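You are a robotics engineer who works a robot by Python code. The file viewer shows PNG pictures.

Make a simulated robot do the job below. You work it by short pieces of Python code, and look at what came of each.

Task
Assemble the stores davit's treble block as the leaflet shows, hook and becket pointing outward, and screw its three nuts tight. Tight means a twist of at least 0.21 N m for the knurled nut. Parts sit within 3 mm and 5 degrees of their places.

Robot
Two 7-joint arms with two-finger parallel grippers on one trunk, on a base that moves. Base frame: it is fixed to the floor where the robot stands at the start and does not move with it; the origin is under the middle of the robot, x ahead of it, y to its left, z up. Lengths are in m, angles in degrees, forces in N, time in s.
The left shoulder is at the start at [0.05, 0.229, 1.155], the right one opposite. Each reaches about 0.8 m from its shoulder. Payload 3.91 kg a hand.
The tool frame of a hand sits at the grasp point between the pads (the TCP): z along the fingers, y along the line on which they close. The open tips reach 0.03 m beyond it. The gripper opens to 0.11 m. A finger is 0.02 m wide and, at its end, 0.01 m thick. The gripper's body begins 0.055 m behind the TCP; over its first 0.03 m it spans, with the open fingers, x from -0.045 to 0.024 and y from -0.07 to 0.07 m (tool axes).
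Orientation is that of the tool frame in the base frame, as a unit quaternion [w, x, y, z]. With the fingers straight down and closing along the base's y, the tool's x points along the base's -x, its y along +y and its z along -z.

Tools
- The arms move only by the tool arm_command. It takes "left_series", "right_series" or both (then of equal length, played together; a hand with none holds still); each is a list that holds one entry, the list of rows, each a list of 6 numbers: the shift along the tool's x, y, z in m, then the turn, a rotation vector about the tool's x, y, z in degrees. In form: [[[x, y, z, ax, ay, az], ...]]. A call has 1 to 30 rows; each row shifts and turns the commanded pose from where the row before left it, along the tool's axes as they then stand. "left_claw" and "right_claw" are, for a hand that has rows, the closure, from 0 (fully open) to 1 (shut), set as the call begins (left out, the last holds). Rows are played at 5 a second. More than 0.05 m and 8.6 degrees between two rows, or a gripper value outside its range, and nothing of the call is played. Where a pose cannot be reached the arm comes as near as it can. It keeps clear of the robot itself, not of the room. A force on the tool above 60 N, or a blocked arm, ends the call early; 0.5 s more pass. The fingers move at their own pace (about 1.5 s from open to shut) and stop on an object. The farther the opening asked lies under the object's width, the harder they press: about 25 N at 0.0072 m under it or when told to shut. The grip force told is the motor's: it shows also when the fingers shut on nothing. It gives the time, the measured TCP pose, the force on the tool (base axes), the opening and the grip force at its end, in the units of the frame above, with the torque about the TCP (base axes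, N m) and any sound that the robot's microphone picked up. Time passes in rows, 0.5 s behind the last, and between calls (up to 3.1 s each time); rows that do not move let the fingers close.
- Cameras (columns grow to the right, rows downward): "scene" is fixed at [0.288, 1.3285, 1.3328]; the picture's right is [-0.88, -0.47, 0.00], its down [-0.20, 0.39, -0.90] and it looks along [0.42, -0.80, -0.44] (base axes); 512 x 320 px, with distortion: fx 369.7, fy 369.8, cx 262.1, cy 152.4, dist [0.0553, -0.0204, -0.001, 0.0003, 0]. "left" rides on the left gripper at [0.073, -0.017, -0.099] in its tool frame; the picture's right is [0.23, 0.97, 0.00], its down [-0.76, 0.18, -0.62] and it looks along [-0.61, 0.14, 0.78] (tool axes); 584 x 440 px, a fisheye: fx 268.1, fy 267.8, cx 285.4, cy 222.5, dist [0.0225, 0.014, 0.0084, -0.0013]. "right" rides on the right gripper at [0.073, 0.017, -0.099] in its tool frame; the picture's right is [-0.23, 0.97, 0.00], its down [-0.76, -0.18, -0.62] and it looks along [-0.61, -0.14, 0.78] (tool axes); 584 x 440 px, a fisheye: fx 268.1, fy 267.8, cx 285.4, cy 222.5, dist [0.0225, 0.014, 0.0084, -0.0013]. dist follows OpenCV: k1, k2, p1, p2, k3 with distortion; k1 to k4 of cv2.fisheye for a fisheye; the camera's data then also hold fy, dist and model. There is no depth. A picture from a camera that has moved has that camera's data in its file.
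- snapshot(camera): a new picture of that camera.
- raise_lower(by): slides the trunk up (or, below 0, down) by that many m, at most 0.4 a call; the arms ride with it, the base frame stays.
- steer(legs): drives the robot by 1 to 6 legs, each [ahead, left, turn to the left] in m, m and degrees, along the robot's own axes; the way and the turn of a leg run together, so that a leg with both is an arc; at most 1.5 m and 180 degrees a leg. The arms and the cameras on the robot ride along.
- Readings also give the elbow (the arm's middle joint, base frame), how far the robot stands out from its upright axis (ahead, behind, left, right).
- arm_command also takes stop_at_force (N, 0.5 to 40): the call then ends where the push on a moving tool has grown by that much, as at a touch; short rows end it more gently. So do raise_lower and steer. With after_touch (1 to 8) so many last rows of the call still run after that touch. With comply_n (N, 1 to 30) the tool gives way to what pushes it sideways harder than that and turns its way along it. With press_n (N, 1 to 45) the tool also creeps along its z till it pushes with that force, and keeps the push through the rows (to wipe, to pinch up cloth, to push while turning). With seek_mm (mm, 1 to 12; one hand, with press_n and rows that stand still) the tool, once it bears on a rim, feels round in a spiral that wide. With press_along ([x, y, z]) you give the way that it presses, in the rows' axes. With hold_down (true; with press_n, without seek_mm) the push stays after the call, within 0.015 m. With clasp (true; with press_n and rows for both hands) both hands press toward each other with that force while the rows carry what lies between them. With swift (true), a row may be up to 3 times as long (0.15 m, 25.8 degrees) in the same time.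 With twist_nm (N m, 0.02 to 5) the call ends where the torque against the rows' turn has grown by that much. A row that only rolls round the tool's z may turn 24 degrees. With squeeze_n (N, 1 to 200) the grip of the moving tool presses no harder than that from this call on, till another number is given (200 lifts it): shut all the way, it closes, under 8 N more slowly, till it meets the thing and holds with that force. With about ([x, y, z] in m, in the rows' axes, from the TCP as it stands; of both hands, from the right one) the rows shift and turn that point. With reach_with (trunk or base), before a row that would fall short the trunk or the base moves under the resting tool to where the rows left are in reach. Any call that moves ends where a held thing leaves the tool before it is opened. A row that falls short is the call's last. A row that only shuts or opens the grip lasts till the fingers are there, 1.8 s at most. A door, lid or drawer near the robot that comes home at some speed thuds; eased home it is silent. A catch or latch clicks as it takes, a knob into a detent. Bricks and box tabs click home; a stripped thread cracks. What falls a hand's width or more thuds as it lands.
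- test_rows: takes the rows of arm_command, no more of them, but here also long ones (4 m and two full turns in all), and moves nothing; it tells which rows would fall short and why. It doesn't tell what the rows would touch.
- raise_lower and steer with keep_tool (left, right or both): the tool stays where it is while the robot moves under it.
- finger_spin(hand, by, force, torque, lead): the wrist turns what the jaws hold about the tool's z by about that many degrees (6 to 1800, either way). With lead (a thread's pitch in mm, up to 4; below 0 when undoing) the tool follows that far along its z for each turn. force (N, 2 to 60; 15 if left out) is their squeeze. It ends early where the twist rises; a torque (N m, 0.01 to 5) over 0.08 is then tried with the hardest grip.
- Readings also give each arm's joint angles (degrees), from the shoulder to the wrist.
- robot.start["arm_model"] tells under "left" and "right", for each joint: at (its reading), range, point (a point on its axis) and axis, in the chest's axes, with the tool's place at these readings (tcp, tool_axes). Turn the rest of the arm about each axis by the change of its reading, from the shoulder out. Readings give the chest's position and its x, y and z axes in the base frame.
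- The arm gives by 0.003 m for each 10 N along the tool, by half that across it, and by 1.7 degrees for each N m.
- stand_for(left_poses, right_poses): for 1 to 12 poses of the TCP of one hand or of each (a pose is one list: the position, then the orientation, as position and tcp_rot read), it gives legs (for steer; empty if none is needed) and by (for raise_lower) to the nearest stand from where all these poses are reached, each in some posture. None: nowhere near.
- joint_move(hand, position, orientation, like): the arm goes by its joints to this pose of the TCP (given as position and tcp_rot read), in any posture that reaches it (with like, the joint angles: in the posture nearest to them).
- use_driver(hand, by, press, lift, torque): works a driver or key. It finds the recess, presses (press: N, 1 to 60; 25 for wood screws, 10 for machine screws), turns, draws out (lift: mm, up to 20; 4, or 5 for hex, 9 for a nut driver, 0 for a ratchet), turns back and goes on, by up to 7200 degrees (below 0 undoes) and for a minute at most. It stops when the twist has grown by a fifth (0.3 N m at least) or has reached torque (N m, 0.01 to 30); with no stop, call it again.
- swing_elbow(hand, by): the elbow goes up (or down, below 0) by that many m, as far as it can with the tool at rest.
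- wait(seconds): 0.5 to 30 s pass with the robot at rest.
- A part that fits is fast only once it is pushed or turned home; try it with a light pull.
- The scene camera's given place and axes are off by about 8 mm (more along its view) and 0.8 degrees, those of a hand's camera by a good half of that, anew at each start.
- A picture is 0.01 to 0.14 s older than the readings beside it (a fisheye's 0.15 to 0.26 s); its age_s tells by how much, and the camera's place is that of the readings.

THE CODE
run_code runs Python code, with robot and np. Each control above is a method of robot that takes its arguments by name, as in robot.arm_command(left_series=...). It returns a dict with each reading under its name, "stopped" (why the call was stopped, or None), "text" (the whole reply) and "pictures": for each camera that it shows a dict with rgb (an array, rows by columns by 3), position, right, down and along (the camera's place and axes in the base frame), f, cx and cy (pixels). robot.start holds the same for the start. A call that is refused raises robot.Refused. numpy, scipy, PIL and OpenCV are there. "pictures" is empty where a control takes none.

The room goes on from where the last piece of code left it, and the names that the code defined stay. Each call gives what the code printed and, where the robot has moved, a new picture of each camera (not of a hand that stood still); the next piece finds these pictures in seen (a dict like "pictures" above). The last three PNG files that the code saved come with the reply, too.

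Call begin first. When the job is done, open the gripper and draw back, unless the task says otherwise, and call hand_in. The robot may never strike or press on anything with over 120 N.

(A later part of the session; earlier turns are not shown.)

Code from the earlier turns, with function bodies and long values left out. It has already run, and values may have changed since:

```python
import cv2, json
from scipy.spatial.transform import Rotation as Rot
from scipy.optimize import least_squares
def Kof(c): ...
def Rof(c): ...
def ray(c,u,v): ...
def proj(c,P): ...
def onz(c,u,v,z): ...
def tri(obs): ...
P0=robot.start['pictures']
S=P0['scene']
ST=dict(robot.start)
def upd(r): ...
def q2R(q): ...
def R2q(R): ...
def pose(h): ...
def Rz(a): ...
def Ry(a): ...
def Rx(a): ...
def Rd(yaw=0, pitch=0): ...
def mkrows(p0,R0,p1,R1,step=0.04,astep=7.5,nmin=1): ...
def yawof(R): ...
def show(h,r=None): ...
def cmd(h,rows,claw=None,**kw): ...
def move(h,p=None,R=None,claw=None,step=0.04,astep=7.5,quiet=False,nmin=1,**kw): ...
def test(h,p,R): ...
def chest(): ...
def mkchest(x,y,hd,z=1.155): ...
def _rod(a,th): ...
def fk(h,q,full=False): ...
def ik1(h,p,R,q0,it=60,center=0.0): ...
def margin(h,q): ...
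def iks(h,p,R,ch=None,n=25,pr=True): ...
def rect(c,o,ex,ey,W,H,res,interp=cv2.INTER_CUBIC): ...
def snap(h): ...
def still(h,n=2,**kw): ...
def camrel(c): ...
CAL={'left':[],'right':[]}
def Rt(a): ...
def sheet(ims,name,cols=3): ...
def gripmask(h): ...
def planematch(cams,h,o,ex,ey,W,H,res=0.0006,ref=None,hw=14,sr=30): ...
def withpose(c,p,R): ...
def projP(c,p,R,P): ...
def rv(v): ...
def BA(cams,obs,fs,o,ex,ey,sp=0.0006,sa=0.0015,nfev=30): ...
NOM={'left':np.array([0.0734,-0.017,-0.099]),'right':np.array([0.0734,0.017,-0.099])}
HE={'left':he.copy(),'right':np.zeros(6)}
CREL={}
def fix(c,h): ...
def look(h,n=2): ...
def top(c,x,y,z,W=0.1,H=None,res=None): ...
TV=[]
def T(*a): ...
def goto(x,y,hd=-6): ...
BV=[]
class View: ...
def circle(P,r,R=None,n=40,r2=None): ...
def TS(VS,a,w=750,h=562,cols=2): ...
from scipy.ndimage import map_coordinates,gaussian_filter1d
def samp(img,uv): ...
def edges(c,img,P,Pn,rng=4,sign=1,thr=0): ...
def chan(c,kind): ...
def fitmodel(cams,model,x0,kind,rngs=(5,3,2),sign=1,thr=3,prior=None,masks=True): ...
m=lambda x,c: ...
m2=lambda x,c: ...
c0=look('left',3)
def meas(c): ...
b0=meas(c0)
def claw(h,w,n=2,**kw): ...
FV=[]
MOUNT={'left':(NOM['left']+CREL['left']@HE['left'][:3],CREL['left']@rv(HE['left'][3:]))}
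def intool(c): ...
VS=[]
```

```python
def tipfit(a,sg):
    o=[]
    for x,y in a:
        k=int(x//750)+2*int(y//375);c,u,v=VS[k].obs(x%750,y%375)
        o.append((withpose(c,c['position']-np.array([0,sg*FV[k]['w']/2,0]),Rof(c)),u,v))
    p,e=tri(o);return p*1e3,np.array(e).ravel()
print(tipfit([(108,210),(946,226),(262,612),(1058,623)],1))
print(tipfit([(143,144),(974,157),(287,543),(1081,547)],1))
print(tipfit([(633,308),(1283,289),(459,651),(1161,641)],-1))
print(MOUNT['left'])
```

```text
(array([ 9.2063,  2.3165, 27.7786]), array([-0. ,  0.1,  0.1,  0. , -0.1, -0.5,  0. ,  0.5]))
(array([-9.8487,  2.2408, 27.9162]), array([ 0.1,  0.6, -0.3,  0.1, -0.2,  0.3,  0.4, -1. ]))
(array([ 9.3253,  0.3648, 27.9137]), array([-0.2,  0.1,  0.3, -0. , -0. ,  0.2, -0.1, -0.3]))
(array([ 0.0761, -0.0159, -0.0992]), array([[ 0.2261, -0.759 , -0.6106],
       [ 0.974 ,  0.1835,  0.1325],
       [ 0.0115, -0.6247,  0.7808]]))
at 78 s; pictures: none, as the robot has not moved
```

```python
MOUNT['left']=(MOUNT['left'][0]+np.array([0.0003,-0.0013,0]),MOUNT['left'][1])
HE['left'][:3]=CREL['left'].T@(MOUNT['left'][0]-NOM['left'])
def fix(c,h):
    "fuse the picture's own pose with the TCP reading; gives corrected camera plus its tool pose"
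    R=Rof(c);R1=R@CREL[h].T;p1=c['position']-R1@NOM[h]
    if 'tp' in c:
        Rt_=Rot.from_matrix(np.array([R1,c['tR']])).mean().as_matrix();pt=(p1+c['tp'])/2
    else: Rt_,pt=R1,p1
    d=withpose(c,pt+Rt_@MOUNT[h][0],Rt_@MOUNT[h][1]);d['raw']=c;d['h']=h;d['P']=pt;d['R']=Rt_;return d
move('left',[0.72,0.33,0.862],Rd(-9.6))
r=cmd('left',[[0,0,0.002,0,0,0]]*10,stop_at_force=3);print(r['text'][:420]);c=look('left',0);print(c['P'])
move('left',[0.72,0.33,0.93],Rd(-9.6))
```

```text
left p [0.7197 0.3322 0.8626] yaw -9.76 z [ 0.0018 -0.0022 -1.    ] F [0.0, 0.6, -0.1] T [0.0, -0.01, 0.02] w 0.0 gf 20.1 t 79.3 
clock: 81.5
left_position: [0.7176, 0.3312, 0.8517]
left_tcp_rot: [-0.001, 0.084, 0.996, 0.002]
left_wrist_force: [-0.5, -0.7, 0.2]
left_ft_torque: [0.0, 0.01, 0.03]
left_grip_width: 0.0
left_grip_force: 19.8
left_joint angles: [74.1, 42.4, -92.0, 107.1, 74.8, -81.6, 62.5]
left_elbow: [0.61, 0.6026, 1.0895]
right_position: [0.343, -0.3937, 1.0683]
right_tcp_rot: [0.003, 0.338, 0.941, 0.0]
right_wrist_force: [0.7, 0.5
[0.7179 0.3312 0.8507]
left p [0.7213 0.3329 0.9281] yaw -9.52 z [ 0.0003  0.004  -1.    ] F [-0.4, 0.1, -0.8] T [0.02, 0.01, 0.05] w 0.0 gf 19.2 t 82.3
at 82 s; pictures: scene, left
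```

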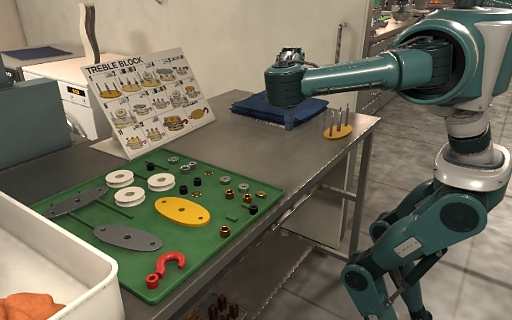

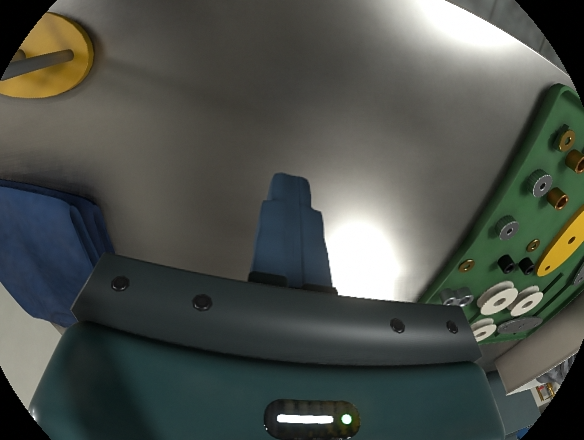

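```python
TIP=0.028
def cylsil(c,ctr,z0,z1,r,n=30,R=None):
    "silhouette of an upright cylinder: far half of the top, near half of the bottom"
    d=c['position'][:2]-np.array(ctr[:2]);D=np.linalg.norm(d);a0=np.arctan2(d[1],d[0]);b=np.arccos(min(r/D,0.999)) if D>r else 0.0
    an=a0+np.linspace(-b,b,n);af=a0+np.linspace(b,2*np.pi-b,n)
    f=lambda a,z:np.c_[ctr[0]+r*np.cos(a),ctr[1]+r*np.sin(a),z+0*a]
    s=np.linspace(0,1,7)[1:-1]
    return np.vstack([f(an,z0),f(an[-1]+0*s,z0+(z1-z0)*s),f(af,z1),f(af[-1]+0*s,z1+(z0-z1)*s)])
def gripmask(h,w=0.11):
    m=np.zeros((440,584),np.uint8)
    if h=='left': poly=[(0,330),(55,280),(75,232),(100,245),(200,268),(388,295),(458,295),(490,350),(584,400),(584,440),(0,440)]
    else: poly=[(0,400),(90,315),(105,272),(186,268),(402,232),(470,220),(490,250),(530,340),(584,360),(584,440),(0,440)]
    cv2.fillPoly(m,[np.array(poly)],255)
    if h in MOUNT:
        c=withpose(P0[h],*MOUNT[h])
        for sg in(-1,1):
            for (za,zb,ta,tb) in[(0.029,0.012,0.0115,0.0115),(0.014,-0.055,0.017,0.024)]:
                Q=[[x,sg*(w/2+y),z] for x in(-0.0108,0.0108) for z,tt in((za,ta),(zb,tb)) for y in(0.0,tt)]
                cv2.fillConvexPoly(m,cv2.convexHull(np.round(proj(c,Q)).astype(np.int32)),255)
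    Y,X=np.mgrid[:440,:584]; m[np.hypot(X-285.4,Y-222.5)>295]=255
    return m
def fitmodel(cams,model,x0,kind,rngs=(5,3,2),sign=1,thr=3,prior=None,masks=True):
    x=np.array(x0,float);x0=x.copy();imgs=[chan(c,kind) for c in cams];ms=[gripmask(c['h'],c['w']) if c['h']!='scene' else None for c in cams]
    for rg in rngs:
        E=[]
        for c,im,m in zip(cams,imgs,ms):
            for j,P in enumerate(model(x,c)):
                sg=sign[j] if isinstance(sign,(list,tuple)) else sign
                uv,nn,ok,gm=edges(c,im,P,None,rg,sg,thr)
                if masks and m is not None:
                    for w in (uv,proj(c,P)):
                        ii=np.clip(np.round(w).astype(int),0,[583,439]);ok&=m[ii[:,1],ii[:,0]]==0
                E.append((c,j,uv,nn,ok))
        def f(x):
            r=[((proj(c,model(x,c)[j])-uv)*nn).sum(1)[ok] for c,j,uv,nn,ok in E]
            if prior is not None: r.append((x-x0)/np.array(prior)*0.3)
            return np.concatenate(r)
        s=least_squares(f,x,loss='cauchy',f_scale=0.3 if rg<4 else 1.0,x_scale='jac');x=s.x
    return x,round(float(np.median(np.abs(s.fun))),2),len(s.fun)
YB=-9.55
claw('left',0.04)
move('left',[0.80,0.60,0.93],Rd(YB));c1=look('left')
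move('left',[0.849,0.642,0.89],Rd(YB));c2=look('left')
m=lambda x,c:[cylsil(c,x[:2],x[2],x[3],x[4])]
x,e,n_=fitmodel([c1,c2,TV[0],TV[1]],m,[0.849,0.6405,0.824,0.842,0.01],'gray',sign=-1,thr=2);print(x,e,n_)
sheet([View(c,[x[0],x[1],0.835],0.06,400,gamma=0.55).dots(m(x,c)[0]).im for c in(c1,c2,TV[0])],'a.png')
```

```text
left p [0.7993 0.5994 0.9289] yaw -9.76 z [-0.0003 -0.004  -1.    ] F [0.0, -0.6, 0.1] T [0.01, -0.02, -0.01] w 0.04 gf 0.2 t 85.3 
left p [0.8495 0.6416 0.8904] yaw -9.52 z [-0.0022 -0.0018 -1.    ] F [0.4, -0.5, -0.7] T [-0.01, -0.01, 0.0] w 0.04 gf 0.0 t 86.6 
[0.8489 0.6426 0.8226 0.8397 0.0105] 0.11 149
at 87 s; pictures: scene, left, a.png
```

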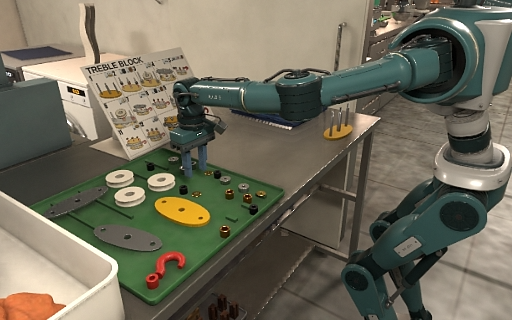

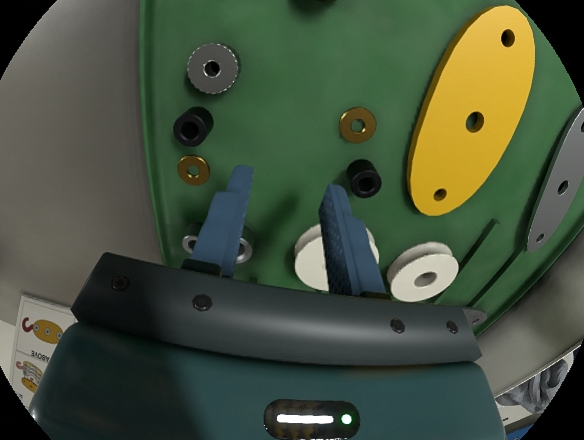

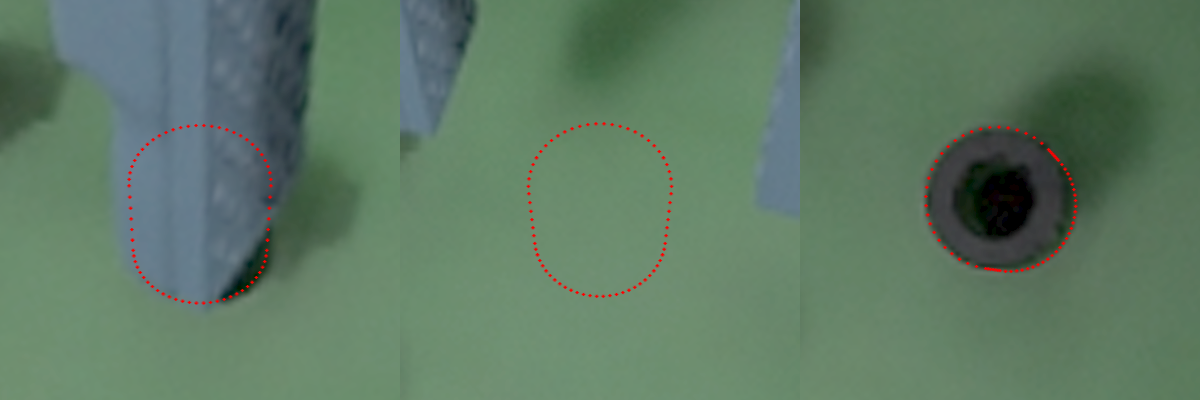

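```python
print(ST['text'])
print(onz(c2,192,131,0.840),onz(c2,366,183,0.840),onz(c2,194,170,0.827))
sc=seen['scene']['rgb']
sheet([top(c1,0.83,0.63,0.83,0.24,res=0.0004),top(c2,0.83,0.63,0.83,0.24,res=0.0004),cv2.resize(S['rgb'][140:240,160:260],(600,600),interpolation=cv2.INTER_CUBIC),cv2.resize(sc[140:240,160:260],(600,600),interpolation=cv2.INTER_CUBIC)],'a.png',2)
```

```text
clock: 87.1
left_position: [0.8494, 0.6413, 0.8902]
left_tcp_rot: [0.0, 0.084, 0.997, 0.001]
left_wrist_force: [-0.4, 0.0, -0.4]
left_mean force: [-0.14, -0.18, -0.13]
left_ft_torque: [-0.03, -0.01, -0.02]
left_grip_width: 0.04
left_grip_force: 0.1
left_joint angles: [76.2, 59.3, -83.1, 63.7, 85.9, -82.4, 0.6]
left_elbow: [0.5509, 0.673, 1.1175]
right_position: [0.343, -0.3937, 1.0683]
right_tcp_rot: [0.003, 0.338, 0.941, 0.0]
right_wrist_force: [0.0, 0.7, 0.4]
right_mean force: [-0.03, -0.36, 0.09]
right_ft_torque: [0.0, -0.01, -0.02]
right_grip_width: 0.1102
right_grip_force: 0.1
right_joint angles: [80.5, 132.8, -69.5, 108.4, -79.4, 100.4, -168.7]
right_elbow: [0.0899, -0.2346, 1.1998]
left joints allow a turn about the tool's z of: [170.0, -170.0]
trunk travel left (down, up): [-0.377, 0.126]
robot x, y, heading: [0.2841, 0.2161, -6.0]
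stands out: [0.565, 0.295, 0.546, 0.663]
chest position: [0.2849, 0.2147, 1.1593]
chest axes: [[0.9946, -0.1039, 0.0], [0.1039, 0.9946, 0.0], [0.0, 0.0, 1.0]]
[0.8237 0.5829 0.84  ] [0.8529 0.693  0.84  ] [0.8573 0.5763 0.827 ]
at 87 s; pictures: a.png
```

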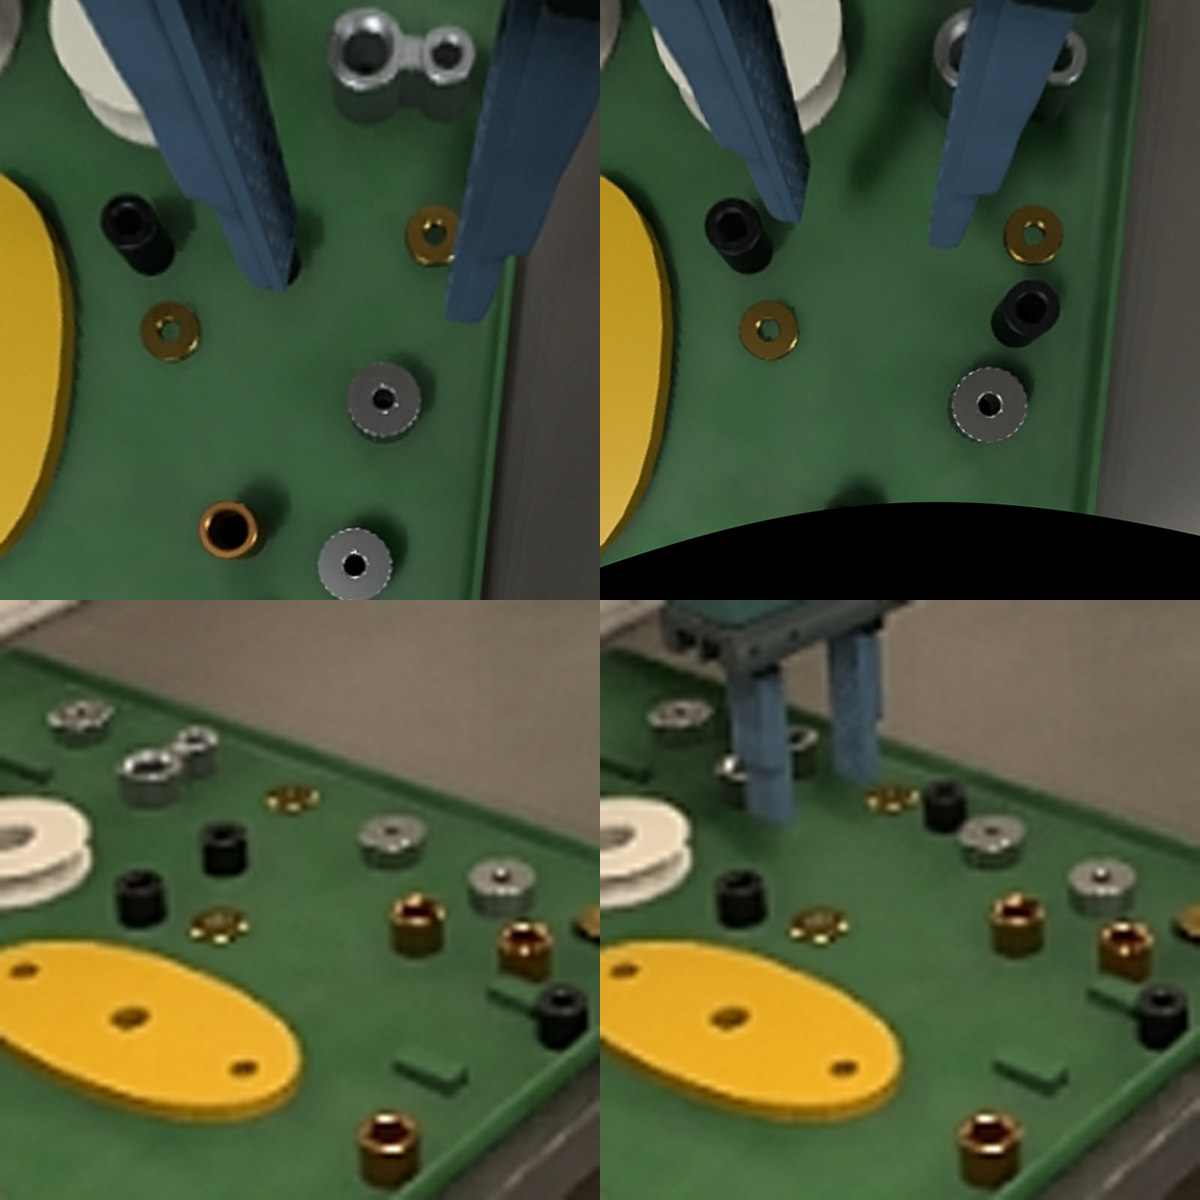

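```python
move('left',[0.853,0.693,0.895],Rd(YB));c3=look('left')
m=lambda x,c:[cylsil(c,x[:2],x[2],x[3],x[4])]
x,e,n_=fitmodel([c1,c2,c3,TV[0],TV[1]],m,[0.853,0.693,0.823,0.841,0.01],'gray',sign=-1,thr=2);print(x,e,n_)
for c in (c1,c2,c3): print(fitmodel([c],lambda y,c:[cylsil(c,y,x[2],x[3],x[4])],x[:2],'gray',sign=-1,thr=2))
sheet([View(c,[x[0],x[1],0.835],0.06,400,gamma=0.55).dots(m(x,c)[0]).im for c in(c1,c2,c3)],'a.png')
```

```text
left p [0.8537 0.6944 0.8942] yaw -9.29 z [-0.0023 -0.0038 -1.    ] F [0.3, -0.9, 0.0] T [0.01, -0.01, 0.0] w 0.04 gf 0.1 t 88.2 
[0.8536 0.6929 0.8243 0.8411 0.0103] 0.45 348
(array([0.8535, 0.6929]), 0.1, 70)
(array([0.8532, 0.6927]), 0.2, 70)
(array([0.854 , 0.6925]), 0.11, 69)
at 89 s; pictures: scene, left, a.png
```

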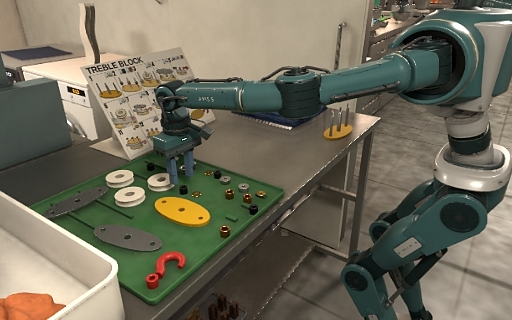

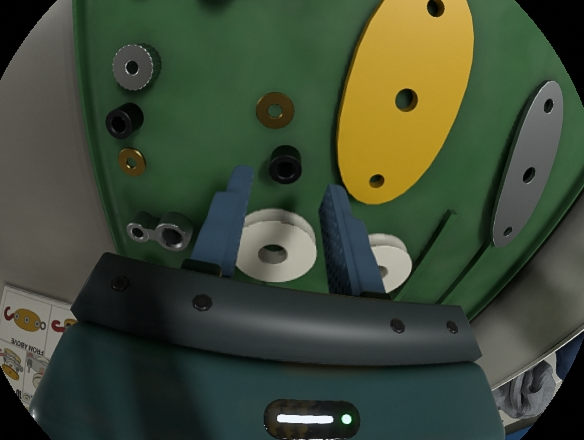

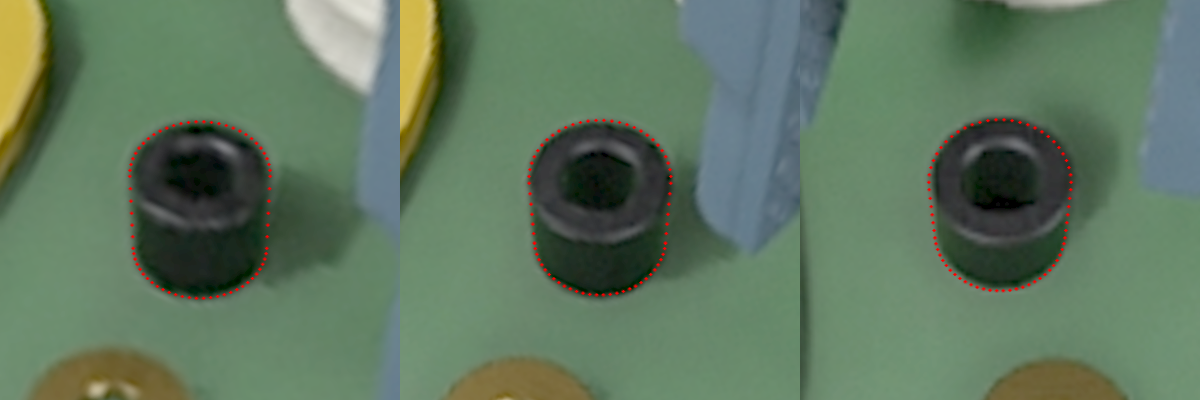

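```python
H='left'
def rel(h,dp,dR=None,step=0.01,claw=None,settle=2,**kw):
    "shift in base axes (and turn in base axes), from the commanded pose"
    p,R=pose(h);rows=mkrows(p,R,p+np.array(dp,float),R if dR is None else dR@R,step,5)
    if 'stop_at_force' not in kw: rows=rows+[[0]*6]*settle
    return cmd(h,rows[:30],claw,**kw)
def yawR(R): return yawof(R)
def tool(c,Q): return (np.array(Q)-c['P'])@c['R']
def sounds(r):
    for l in r['text'].split('\n'):
        if any(k in l.lower() for k in('sound','thud','click','stopp','short','heard','crack')): print('!!',l)
_cmd0=cmd
def cmd(h,rows,claw=None,**kw):
    a={h+'_series':[[[float(v) for v in r] for r in rows]]}
    if claw is not None: a[h+'_claw']=float(claw)
    r=upd(robot.arm_command(**a,**kw));sounds(r);return r
SP=dict(r=0.0103,h=0.017,z0=0.8243)
def fitsp(c,xy,z0=None):
    z0=SP['z0'] if z0 is None else z0
    x,e,n=fitmodel([c],lambda y,c:[cylsil(c,y,z0,z0+SP['h'],SP['r'])],xy,'gray',rngs=(7,3,2),sign=-1,thr=2)
    assert n>25 and e<0.45,(x,e,n)
    return x
xy=fitsp(c3,x[:2])
rel(H,[xy[0]-c3['P'][0],xy[1]-c3['P'][1],0.876-c3['P'][2]]);c=look(H,0);xy=fitsp(c,xy);print(xy,c['P'],tool(c,[*xy,0.8243]))
r=rel(H,[xy[0]-c['P'][0],xy[1]-c['P'][1],0.858-c['P'][2]],step=0.005,stop_at_force=4);c=look(H);xy=fitsp(c,xy);print(xy,c['P'],tool(c,[*xy,0.8243]))
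cpre=c
claw(H,0,8,squeeze_n=15);show(H);c=look(H,0)
sheet([View(k,[*xy,0.835],0.06,400,gamma=0.55).dots(cylsil(k,xy,0.8243,0.8413,0.0103)).im for k in(cpre,c)],'a.png')
```

```text
[0.8548 0.6926] [0.8528 0.6914 0.8767] [-0.0017  0.0017  0.0524]
[0.8541 0.6932] [0.8542 0.693  0.8577] [0.0002 0.0004 0.0334]
left p [0.854  0.6934 0.8581] yaw -9.29 z [-0.0003 -0.004  -1.    ] F [-0.3, 1.2, -0.2] T [-0.04, 0.01, 0.03] w 0.0199 gf 13.6 t 93.8
at 94 s; pictures: scene, left, a.png
```

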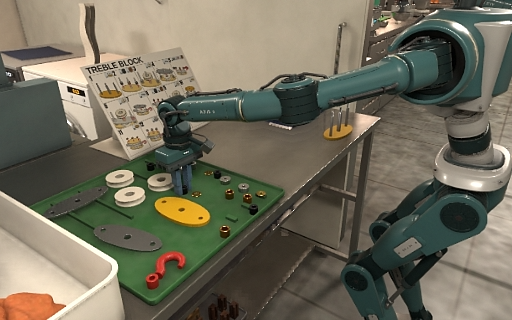

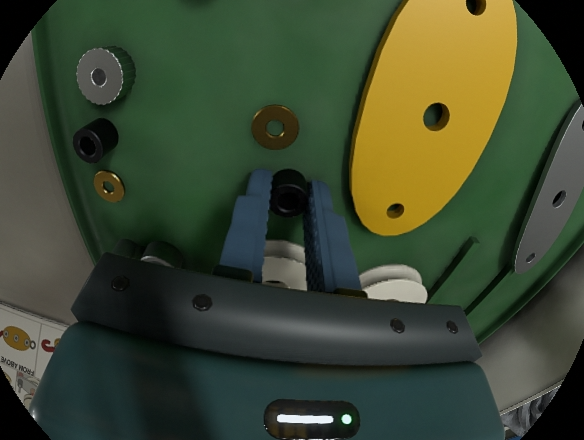

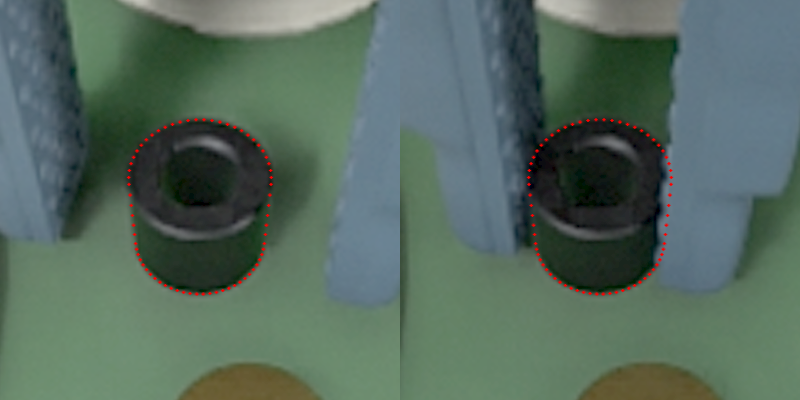

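```python
def ellsil(c,ctr,yaw,z0,z1,a=0.04,b=0.08,n=90):
    t=np.arange(n)*2*np.pi/n;R=Rz(yaw)
    P=np.c_[a*np.cos(t),b*np.sin(t),0*t]@R.T+[ctr[0],ctr[1],0];N=np.c_[np.cos(t)/a,np.sin(t)/b,0*t]@R.T
    P[:,2]=np.where(((c['position']-P)*N).sum(1)>0,z0,z1);return P
BVf=[fix(c['raw'],'left') for c in BV+[c0]]
print(fitmodel(BVf,lambda x,c:[ellsil(c,x[:2],x[2],x[3]-x[6],x[3],x[4],x[5])],[0.6314,0.0942,YB,0.829,0.04,0.08,0.006],'yellow'))
for c_ in BVf: print(fitmodel([c_],lambda x,c:[ellsil(c,x[:2],x[2],x[3]-0.006,x[3],0.04,0.08)],[0.6314,0.0942,YB,0.829],'yellow'))
B=dict(c=np.array([0.6314,0.0945]),yaw=YB,z=0.829)
def stud(k,B_=None,dz=0.088):
    B_=B_ or B;return np.r_[B_['c'],B_['z']+dz]+Rz(B_['yaw'])@[0,0.06*k,0]
HELD=np.array([0.0002,0,0.0334])
rel(H,[0,0,0.04],step=0.01)
move(H,[0.80,0.62,1.0],Rd(YB))
s=stud(-1);move(H,s+[0,0,0.06],Rd(YB));rel(H,[0,0,-0.012]);c=look(H,0)
def fitbase(c,kind='yellow'):
    x,e,n=fitmodel([c],lambda x,c:[ellsil(c,x[:2],x[2],x[3]-0.006,x[3],0.04,0.08)],[*B['c'],B['yaw'],B['z']],kind,prior=[0.003,0.003,1.0,0.0007])
    return dict(c=x[:2],yaw=x[2],z=x[3],e=e,n=n)
b=fitbase(c);print(b)
def drawbase(v,b):
    v.dots(ellsil(v.c,b['c'],b['yaw'],b['z']-0.006,b['z']))
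    for k in(-1,0,1): v.circ(stud(k,b),0.0035,(0,255,0),n=16)
    return v
v=View(c,stud(-0.4),0.16,1000,H=0.13,gamma=0.65);drawbase(v,b);hp=c['P']+c['R']@HELD
v.dots(cylsil(c,hp,hp[2],hp[2]+0.017,0.0103),(255,255,0));sheet([v.im],'a.png');print(hp-stud(-1,b))
```

```text
(array([ 0.6311,  0.0928, -9.302 ,  0.8279,  0.0398,  0.0801,  0.0003]), 0.39, 396)
(array([ 0.6314,  0.0932, -9.274 ,  0.828 ]), 0.29, 83)
(array([ 0.6313,  0.0921, -9.9966,  0.8268]), 0.13, 75)
(array([ 0.6312,  0.0931, -9.1376,  0.8278]), 0.31, 85)
(array([ 0.6308,  0.0927, -9.5023,  0.8277]), 0.28, 79)
(array([ 0.6316,  0.0924, -9.2992,  0.8278]), 0.3, 82)
left p [0.8024 0.6221 1.0011] yaw -9.29 z [-0.0003 -0.004  -1.    ] F [0.6, -0.2, -0.5] T [0.0, -0.03, 0.01] w 0.0199 gf 13.7 t 96.6 
left p [0.6152 0.0363 0.9742] yaw -9.87 z [ 0.0018 -0.0022 -1.    ] F [-0.6, 0.6, -0.8] T [0.01, 0.01, 0.01] w 0.0199 gf 13.6 t 100.3 
{'c': array([0.6311, 0.0926]), 'yaw': np.float64(-9.366923552305387), 'z': np.float64(0.8275231641500003), 'e': 0.32, 'n': 81}
[-0.0049  0.0027  0.0131]
at 101 s; pictures: scene, left, a.png
```

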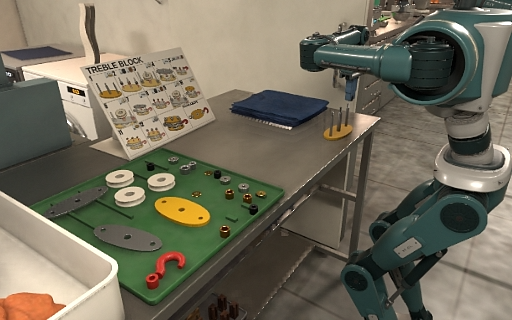

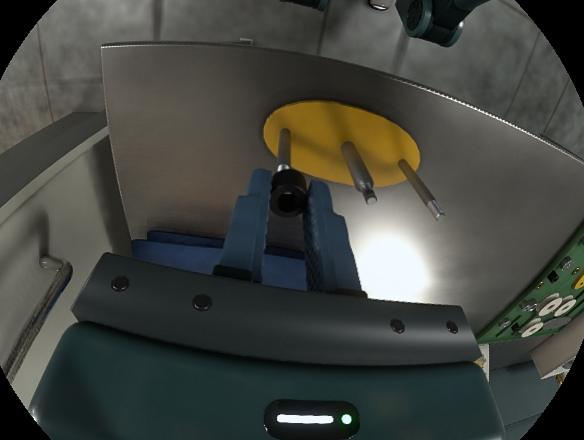

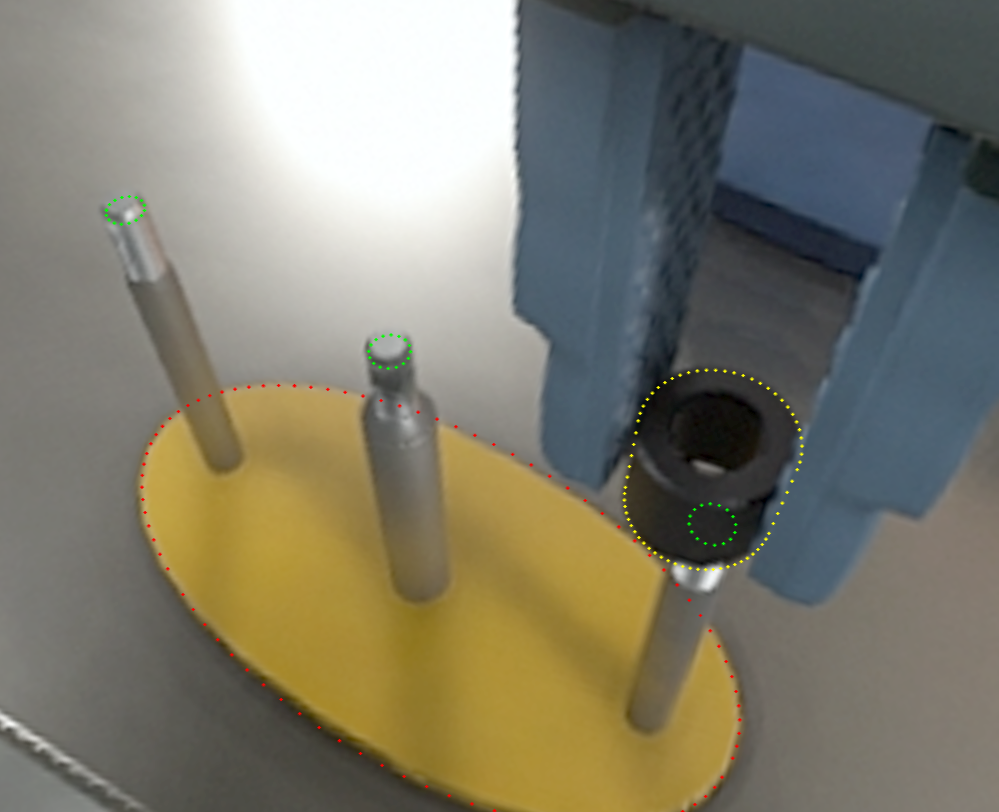

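```python
B=dict(c=np.array([0.6313,0.0927]),yaw=-9.35,z=0.829)
def fitbase(c,kind='yellow'):
    x,e,n=fitmodel([c],lambda x,c:[ellsil(c,x[:2],x[2],x[3]-0.0015,x[3]-0.0007,0.0398,0.0801)],[*B['c'],B['yaw'],B['z']],kind,prior=[0.003,0.003,0.3,0.0005])
    return dict(c=x[:2],yaw=x[2],z=x[3],e=e,n=n)
def pathrows(h,steps):
    "steps: list of (dp in base, dR in base or None)"
    p,R=pose(h);rows=[]
    for dp,dR in steps:
        R1=R if dR is None else dR@R
        rows+=mkrows(p,R,p+np.array(dp,float),R1,0.02,6);p=p+dp;R=R1
    return rows
def align(target,Rwant,held,dz,tol=0.0005,it=6,atol=0.35,hop=0.005):
    "target(c) -> point; brings the held point dz over it"
    for i in range(it+1):
        c=look(H,0);t=target(c);hp=c['P']+c['R']@held;e=t+[0,0,dz]-hp
        dr=Rot.from_matrix(Rwant@c['R'].T).as_rotvec();a=np.degrees(np.linalg.norm(dr))
        print('  err mm',(e*1e3).round(2),'deg',np.degrees(dr).round(2))
        if (np.hypot(*e[:2])<tol and abs(e[2])<0.002 and a<atol) or i==it: break
        dR=rv(dr) if a>atol*0.7 else None
        if dR is not None: e=t+[0,0,dz]-(c['P']+Rwant@held)
        cmd(H,pathrows(H,[(np.array([e[0],e[1],max(e[2],0)+hop]),dR),(np.zeros(3),None),(np.array([0,0,min(e[2],0)-hop]),None),(np.zeros(3),None),(np.zeros(3),None)]))
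    return c,t
def down(d,f=3,step=0.002,**kw):
    n=int(np.ceil(d/step));R=pose(H)[1];v=R.T@np.array([0,0,-d/n])
    r=cmd(H,[[*v,0,0,0]]*n,stop_at_force=f,**kw);show(H);return r
c,t=align(lambda c:stud(-1,fitbase(c)),Rd(YB),HELD,0.005)
r=down(0.017);c=look(H);hp=c['P']+c['R']@HELD;b=fitbase(c);print(hp-stud(-1,b),b)
def pic(c,b,k,r=0.0103,h=0.017,W=0.13,n=800,held=None):
    hp=c['P']+c['R']@(HELD if held is None else held)
    v=View(c,stud(k*0.6,b,0.07),W,n,H=W*0.8,gamma=0.65);drawbase(v,b)
    if r: v.dots(cylsil(c,hp,hp[2],hp[2]+h,r),(255,255,0))
    return v.im
sheet([pic(c,b,-1)],'a.png')
```

```text
err mm [ 3.55 -2.97 -6.49] deg [0.08 0.09 0.27]
  err mm [-0.25 -0.12  0.56] deg [0.1  0.01 0.33]
left p [0.6213 0.0348 0.938 ] yaw -9.87 z [-0.0002 -0.002  -1.    ] F [-0.2, -0.1, -0.1] T [-0.01, -0.03, -0.01] w 0.0199 gf 13.7 t 104.4 
[ 0.0005  0.0006 -0.0126] {'c': array([0.631 , 0.0925]), 'yaw': np.float64(-10.191872433644344), 'z': np.float64(0.8290609677052982), 'e': 0.41, 'n': 75}
at 105 s; pictures: scene, left, a.png
```

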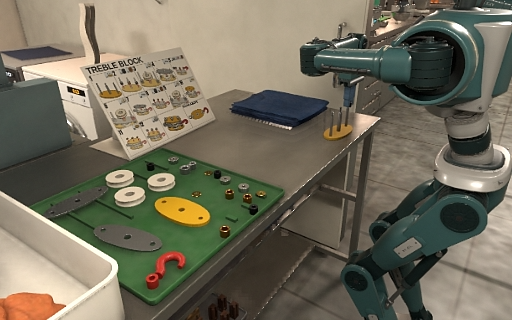

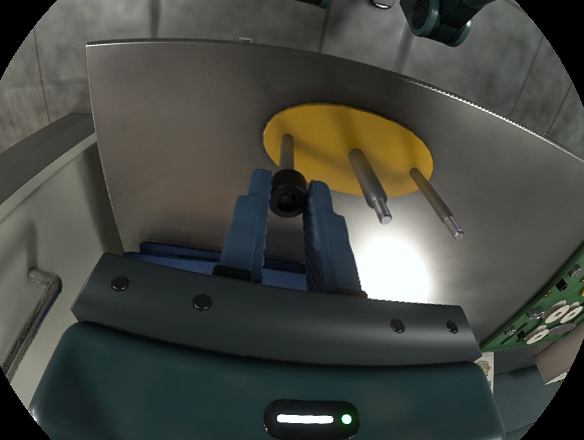

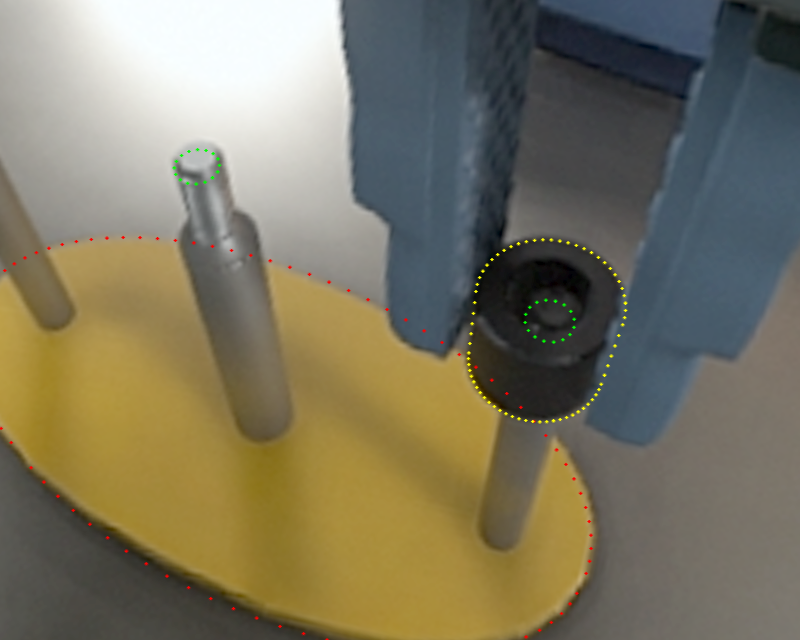

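```python
r=down(0.036,4,0.003);r=down(pose(H)[0][2]-0.8658,4,0.003);c=look(H);ims=[pic(c,B,-1)]
claw(H,0.032,5);rel(H,[0,0,0.10],step=0.015);show(H);c=look(H,0);b=fitbase(c);print(b);ims.append(pic(c,b,-1,r=0));sheet(ims,'a.png')
```

```text
left p [0.621  0.0336 0.9023] yaw -9.87 z [ 0.0005  0.006  -1.    ] F [0.5, 0.1, 0.0] T [-0.03, -0.01, 0.01] w 0.0199 gf 13.7 t 107.7 
left p [0.62   0.0341 0.8663] yaw -9.87 z [ 0.0005  0.006  -1.    ] F [-0.7, -0.7, -0.7] T [-0.01, -0.02, -0.01] w 0.0199 gf 14.4 t 110.7 
left p [0.6204 0.0341 0.9674] yaw -9.87 z [ 0.0003  0.004  -1.    ] F [-0.3, 0.0, -0.5] T [0.0, -0.03, -0.02] w 0.0323 gf 0.2 t 114.5 
{'c': array([0.6306, 0.0923]), 'yaw': np.float64(-10.23621693105137), 'z': np.float64(0.8296286609040209), 'e': 0.51, 'n': 89}
at 115 s; pictures: scene, left, a.png
```

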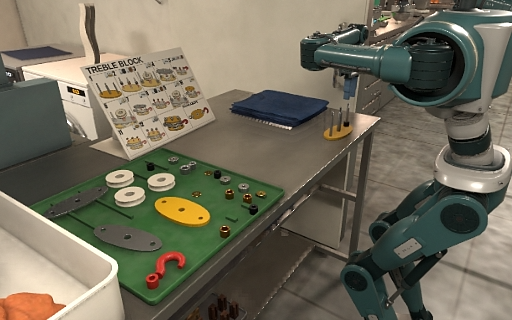

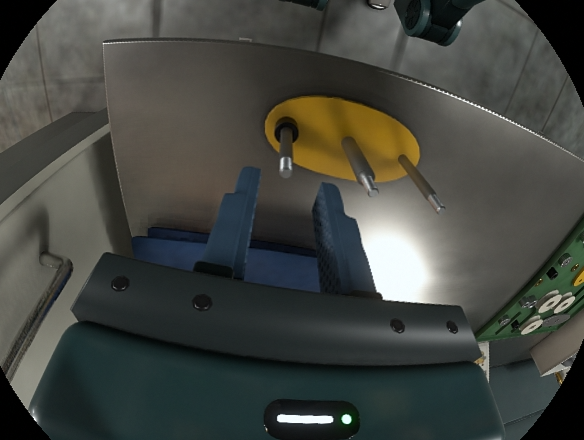

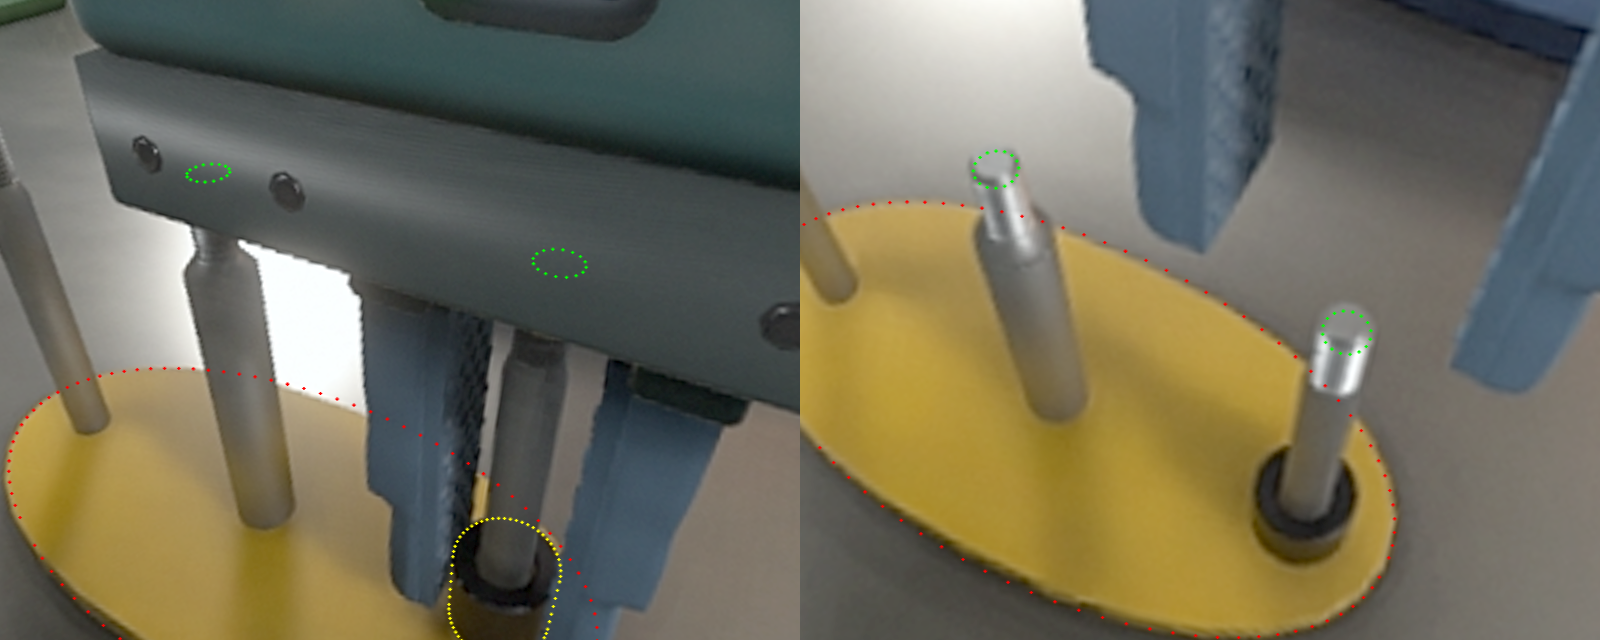

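```python
G=dict(ro=0.005,rc=0.007,rt=0.004,top=0.0885,pitch=0.06)
def studmodel(c,b,g,zmin=0.02,ks=(-1,0,1),zmax=1,tipok=True):
    P=[];N=[]
    for k in ks:
        o=np.r_[b['c'],b['z']]+Rz(b['yaw'])@[0,g['pitch']*k,0]
        d=c['position'][:2]-o[:2];D=np.linalg.norm(d);a0=np.arctan2(d[1],d[0])
        segs=[(g['rc'] if k==0 else g['ro'],np.arange(0.004,0.066,0.003)),(g['rt'],np.arange(0.077,0.0865,0.001))]
        for r,zs in segs:
            zs=zs[(zs>=zmin)&(zs<=zmax)]
            for sg in(-1,1):
                a=a0+sg*np.arccos(min(.99,r/D));nn=np.array([np.cos(a),np.sin(a),0])
                for z in zs: P.append(o+r*nn+[0,0,z]);N.append(nn)
        if tipok:
            for a in a0+np.pi+np.linspace(-1.0,1.0,12):
                nn=np.array([np.cos(a),np.sin(a),0]);P.append(o+(g['rt']-0.0004)*nn+[0,0,g['top']-0.0003]);N.append(nn)
    return np.array(P),np.array(N)
def heldmask(c,m,Q):
    if Q is not None:
        for q in Q: cv2.fillConvexPoly(m,cv2.convexHull(np.round(proj(c,q)).astype(np.int32)),255)
        m=cv2.dilate(m,np.ones((3,3)))
    return m
def fitPN(cams,model,x0,prior,rngs=(4,2,1.3),thr=2.5,occ=None,kind='gray',sign=0,ret=False):
    x=np.array(x0,float);x0=x.copy();prior=np.array(prior,float)
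    imgs=[chan(c,kind) for c in cams];ms=[heldmask(c,gripmask(c['h'],c['w']),occ) for c in cams]
    for rg in rngs:
        E=[]
        for i,(c,im,m) in enumerate(zip(cams,imgs,ms)):
            P,N=model(x,c,i);uv,nn,ok,gm=edges(c,im,P,P+N*0.0005,rg,sign,thr)
            for w in (uv,proj(c,P)):
                ii=np.clip(np.round(w).astype(int),0,[583,439]);ok&=m[ii[:,1],ii[:,0]]==0
            E.append((c,i,uv,nn,ok))
        def f(y):
            x=x0+y*prior
            r=np.concatenate([((proj(c,model(x,c,i)[0])-uv)*nn).sum(1)[ok] for c,i,uv,nn,ok in E])
            s=0.35 if rg<3 else 0.8
            return np.r_[np.sign(r)*np.sqrt(np.log1p((r/s)**2))*0.5,y]
        s=least_squares(f,(x-x0)/prior,diff_step=None,x_scale=1.0,max_nfev=40);x=x0+s.x*prior
    r=np.concatenate([((proj(c,model(x,c,i)[0])-uv)*nn).sum(1)[ok] for c,i,uv,nn,ok in E])
    return x,round(float(np.median(abs(r))),2),len(r)
cs=BVf[1:]+[c]
def mm(x,c_,i):
    g=dict(ro=x[0],rc=x[1],rt=x[2],top=x[3],pitch=x[4]);d=x[6+3*i:9+3*i]
    return studmodel(c_,dict(c=B['c']+d[:2],yaw=x[5],z=B['z']+d[2]),g,0.004 if i<4 else 0.022)
x,e,n_=fitPN(cs,mm,[0.005,0.007,0.004,0.0885,0.06,-9.5]+[0]*15,[0.001,0.001,0.001,0.002,0.0005,1]+[0.0007]*15)
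print(x[:5]*1e3,x[5],e,n_);print(x[6:].reshape(-1,3)*1e3)
sheet([View(c_,stud(0,None,0.06),0.16,700,H=0.11,gamma=0.65).dots(mm(x,c_,i)[0]).im for i,c_ in list(enumerate(cs))[1:]],'a.png',2)
```

```text
[ 4.881   6.888   3.7873 89.0897 60.0392] -9.341490514774877 0.14 865
[[-0.1168 -0.1842 -0.0212]
 [-0.0873  0.6068  0.0503]
 [-0.2457  0.0904  0.0329]
 [ 0.0109 -0.1623  0.1319]
 [ 0.0549  0.0419  0.0344]]
at 115 s; pictures: a.png
```

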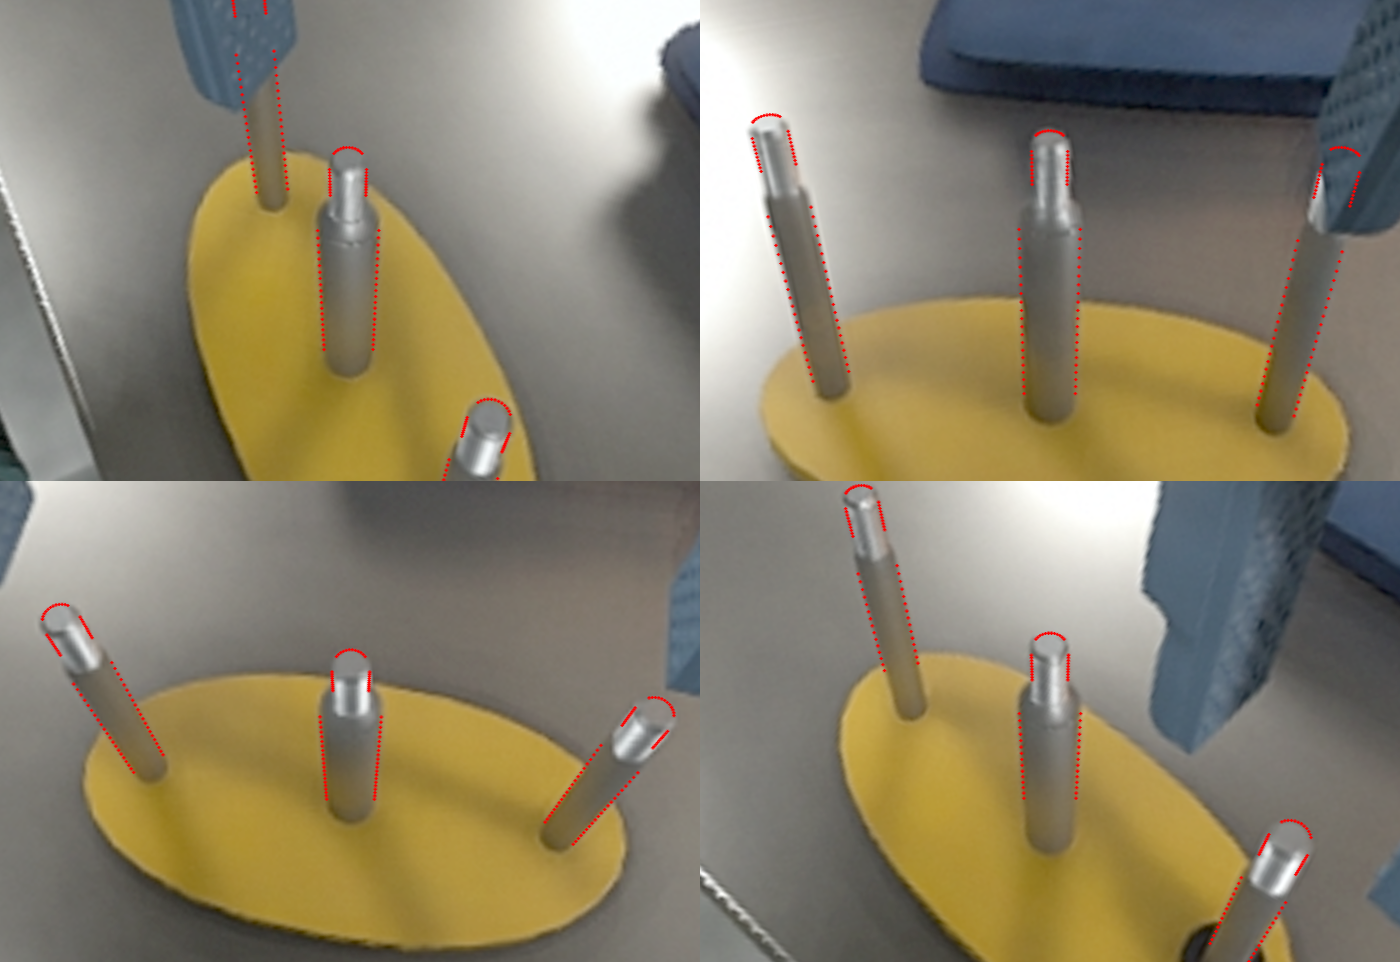

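```python
G=dict(ro=0.00488,rc=0.00689,rt=0.0038,top=0.089,pitch=0.06)
B=dict(c=np.array([0.6312,0.0928]),yaw=-9.34,z=0.829);YB=B['yaw']
def stud(k,B_=None,dz=0.089):
    B_=B_ or B;return np.r_[B_['c'],B_['z']+dz]+Rz(B_['yaw'])@[0,0.06*k,0]
ZMIN=0.022
def fitbase(c,occ=None,pr=0.0008,rngs=(4,2,1.3)):
    f=lambda x,c_,i:studmodel(c_,dict(c=x[:2],yaw=x[2],z=x[3]),G,ZMIN)
    x,e,n=fitPN([c],f,[*B['c'],B['yaw'],B['z']],[pr,pr,0.25*pr/0.0008,0.0005],occ=occ,rngs=rngs)
    return dict(c=x[:2],yaw=round(x[2],2),z=x[3],e=e,n=n)
def drawbase(v,b):
    v.dots(studmodel(v.c,b,G,ZMIN)[0],(0,255,0));return v
def travel(p,R,z=1.0):
    p0,R0=pose(H);p=np.array(p,float)
    if p0[2]<z-0.01 and np.linalg.norm(p0[:2]-p[:2])>0.15: move(H,[p0[0],p0[1],z],R0,quiet=True,step=0.03)
    zz=max(z,p[2]) if np.linalg.norm(p0[:2]-p[:2])>0.15 else max(p0[2],p[2])
    tx=test(H,[p[0],p[1],zz],R);assert 'every row' in tx,tx
    r=move(H,[p[0],p[1],zz],R,quiet=True);assert not r['stopped'],r['stopped']
    still(H,1);r=move(H,p,R,step=0.025,quiet=True);assert not r['stopped'],r['stopped']
    return look(H)
claw(H,0.030)
c=travel([0.8237,0.583,0.897],Rd(YB));xy=fitsp(c,[0.8237,0.583]);print(xy)
def footprint(v,ctr,yaw,w,z,col=(255,0,255)):
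    for sg in(-1,1):
        Q=np.array([[x,sg*(w/2+y),0] for x,y in[(-.01,0),(.01,0),(.01,.011),(-.01,.011)]])@Rz(yaw).T+[ctr[0],ctr[1],z];v.line(Q,col,True)
    return v
sheet([footprint(View(c,[*xy,0.83],0.12,700,gamma=0.6).dots(cylsil(c,xy,0.8243,0.8413,0.0103)),xy,YB,0.03,0.83).im],'a.png')
```

```text
[0.8243 0.5821]
at 122 s; pictures: scene, left, a.png
```

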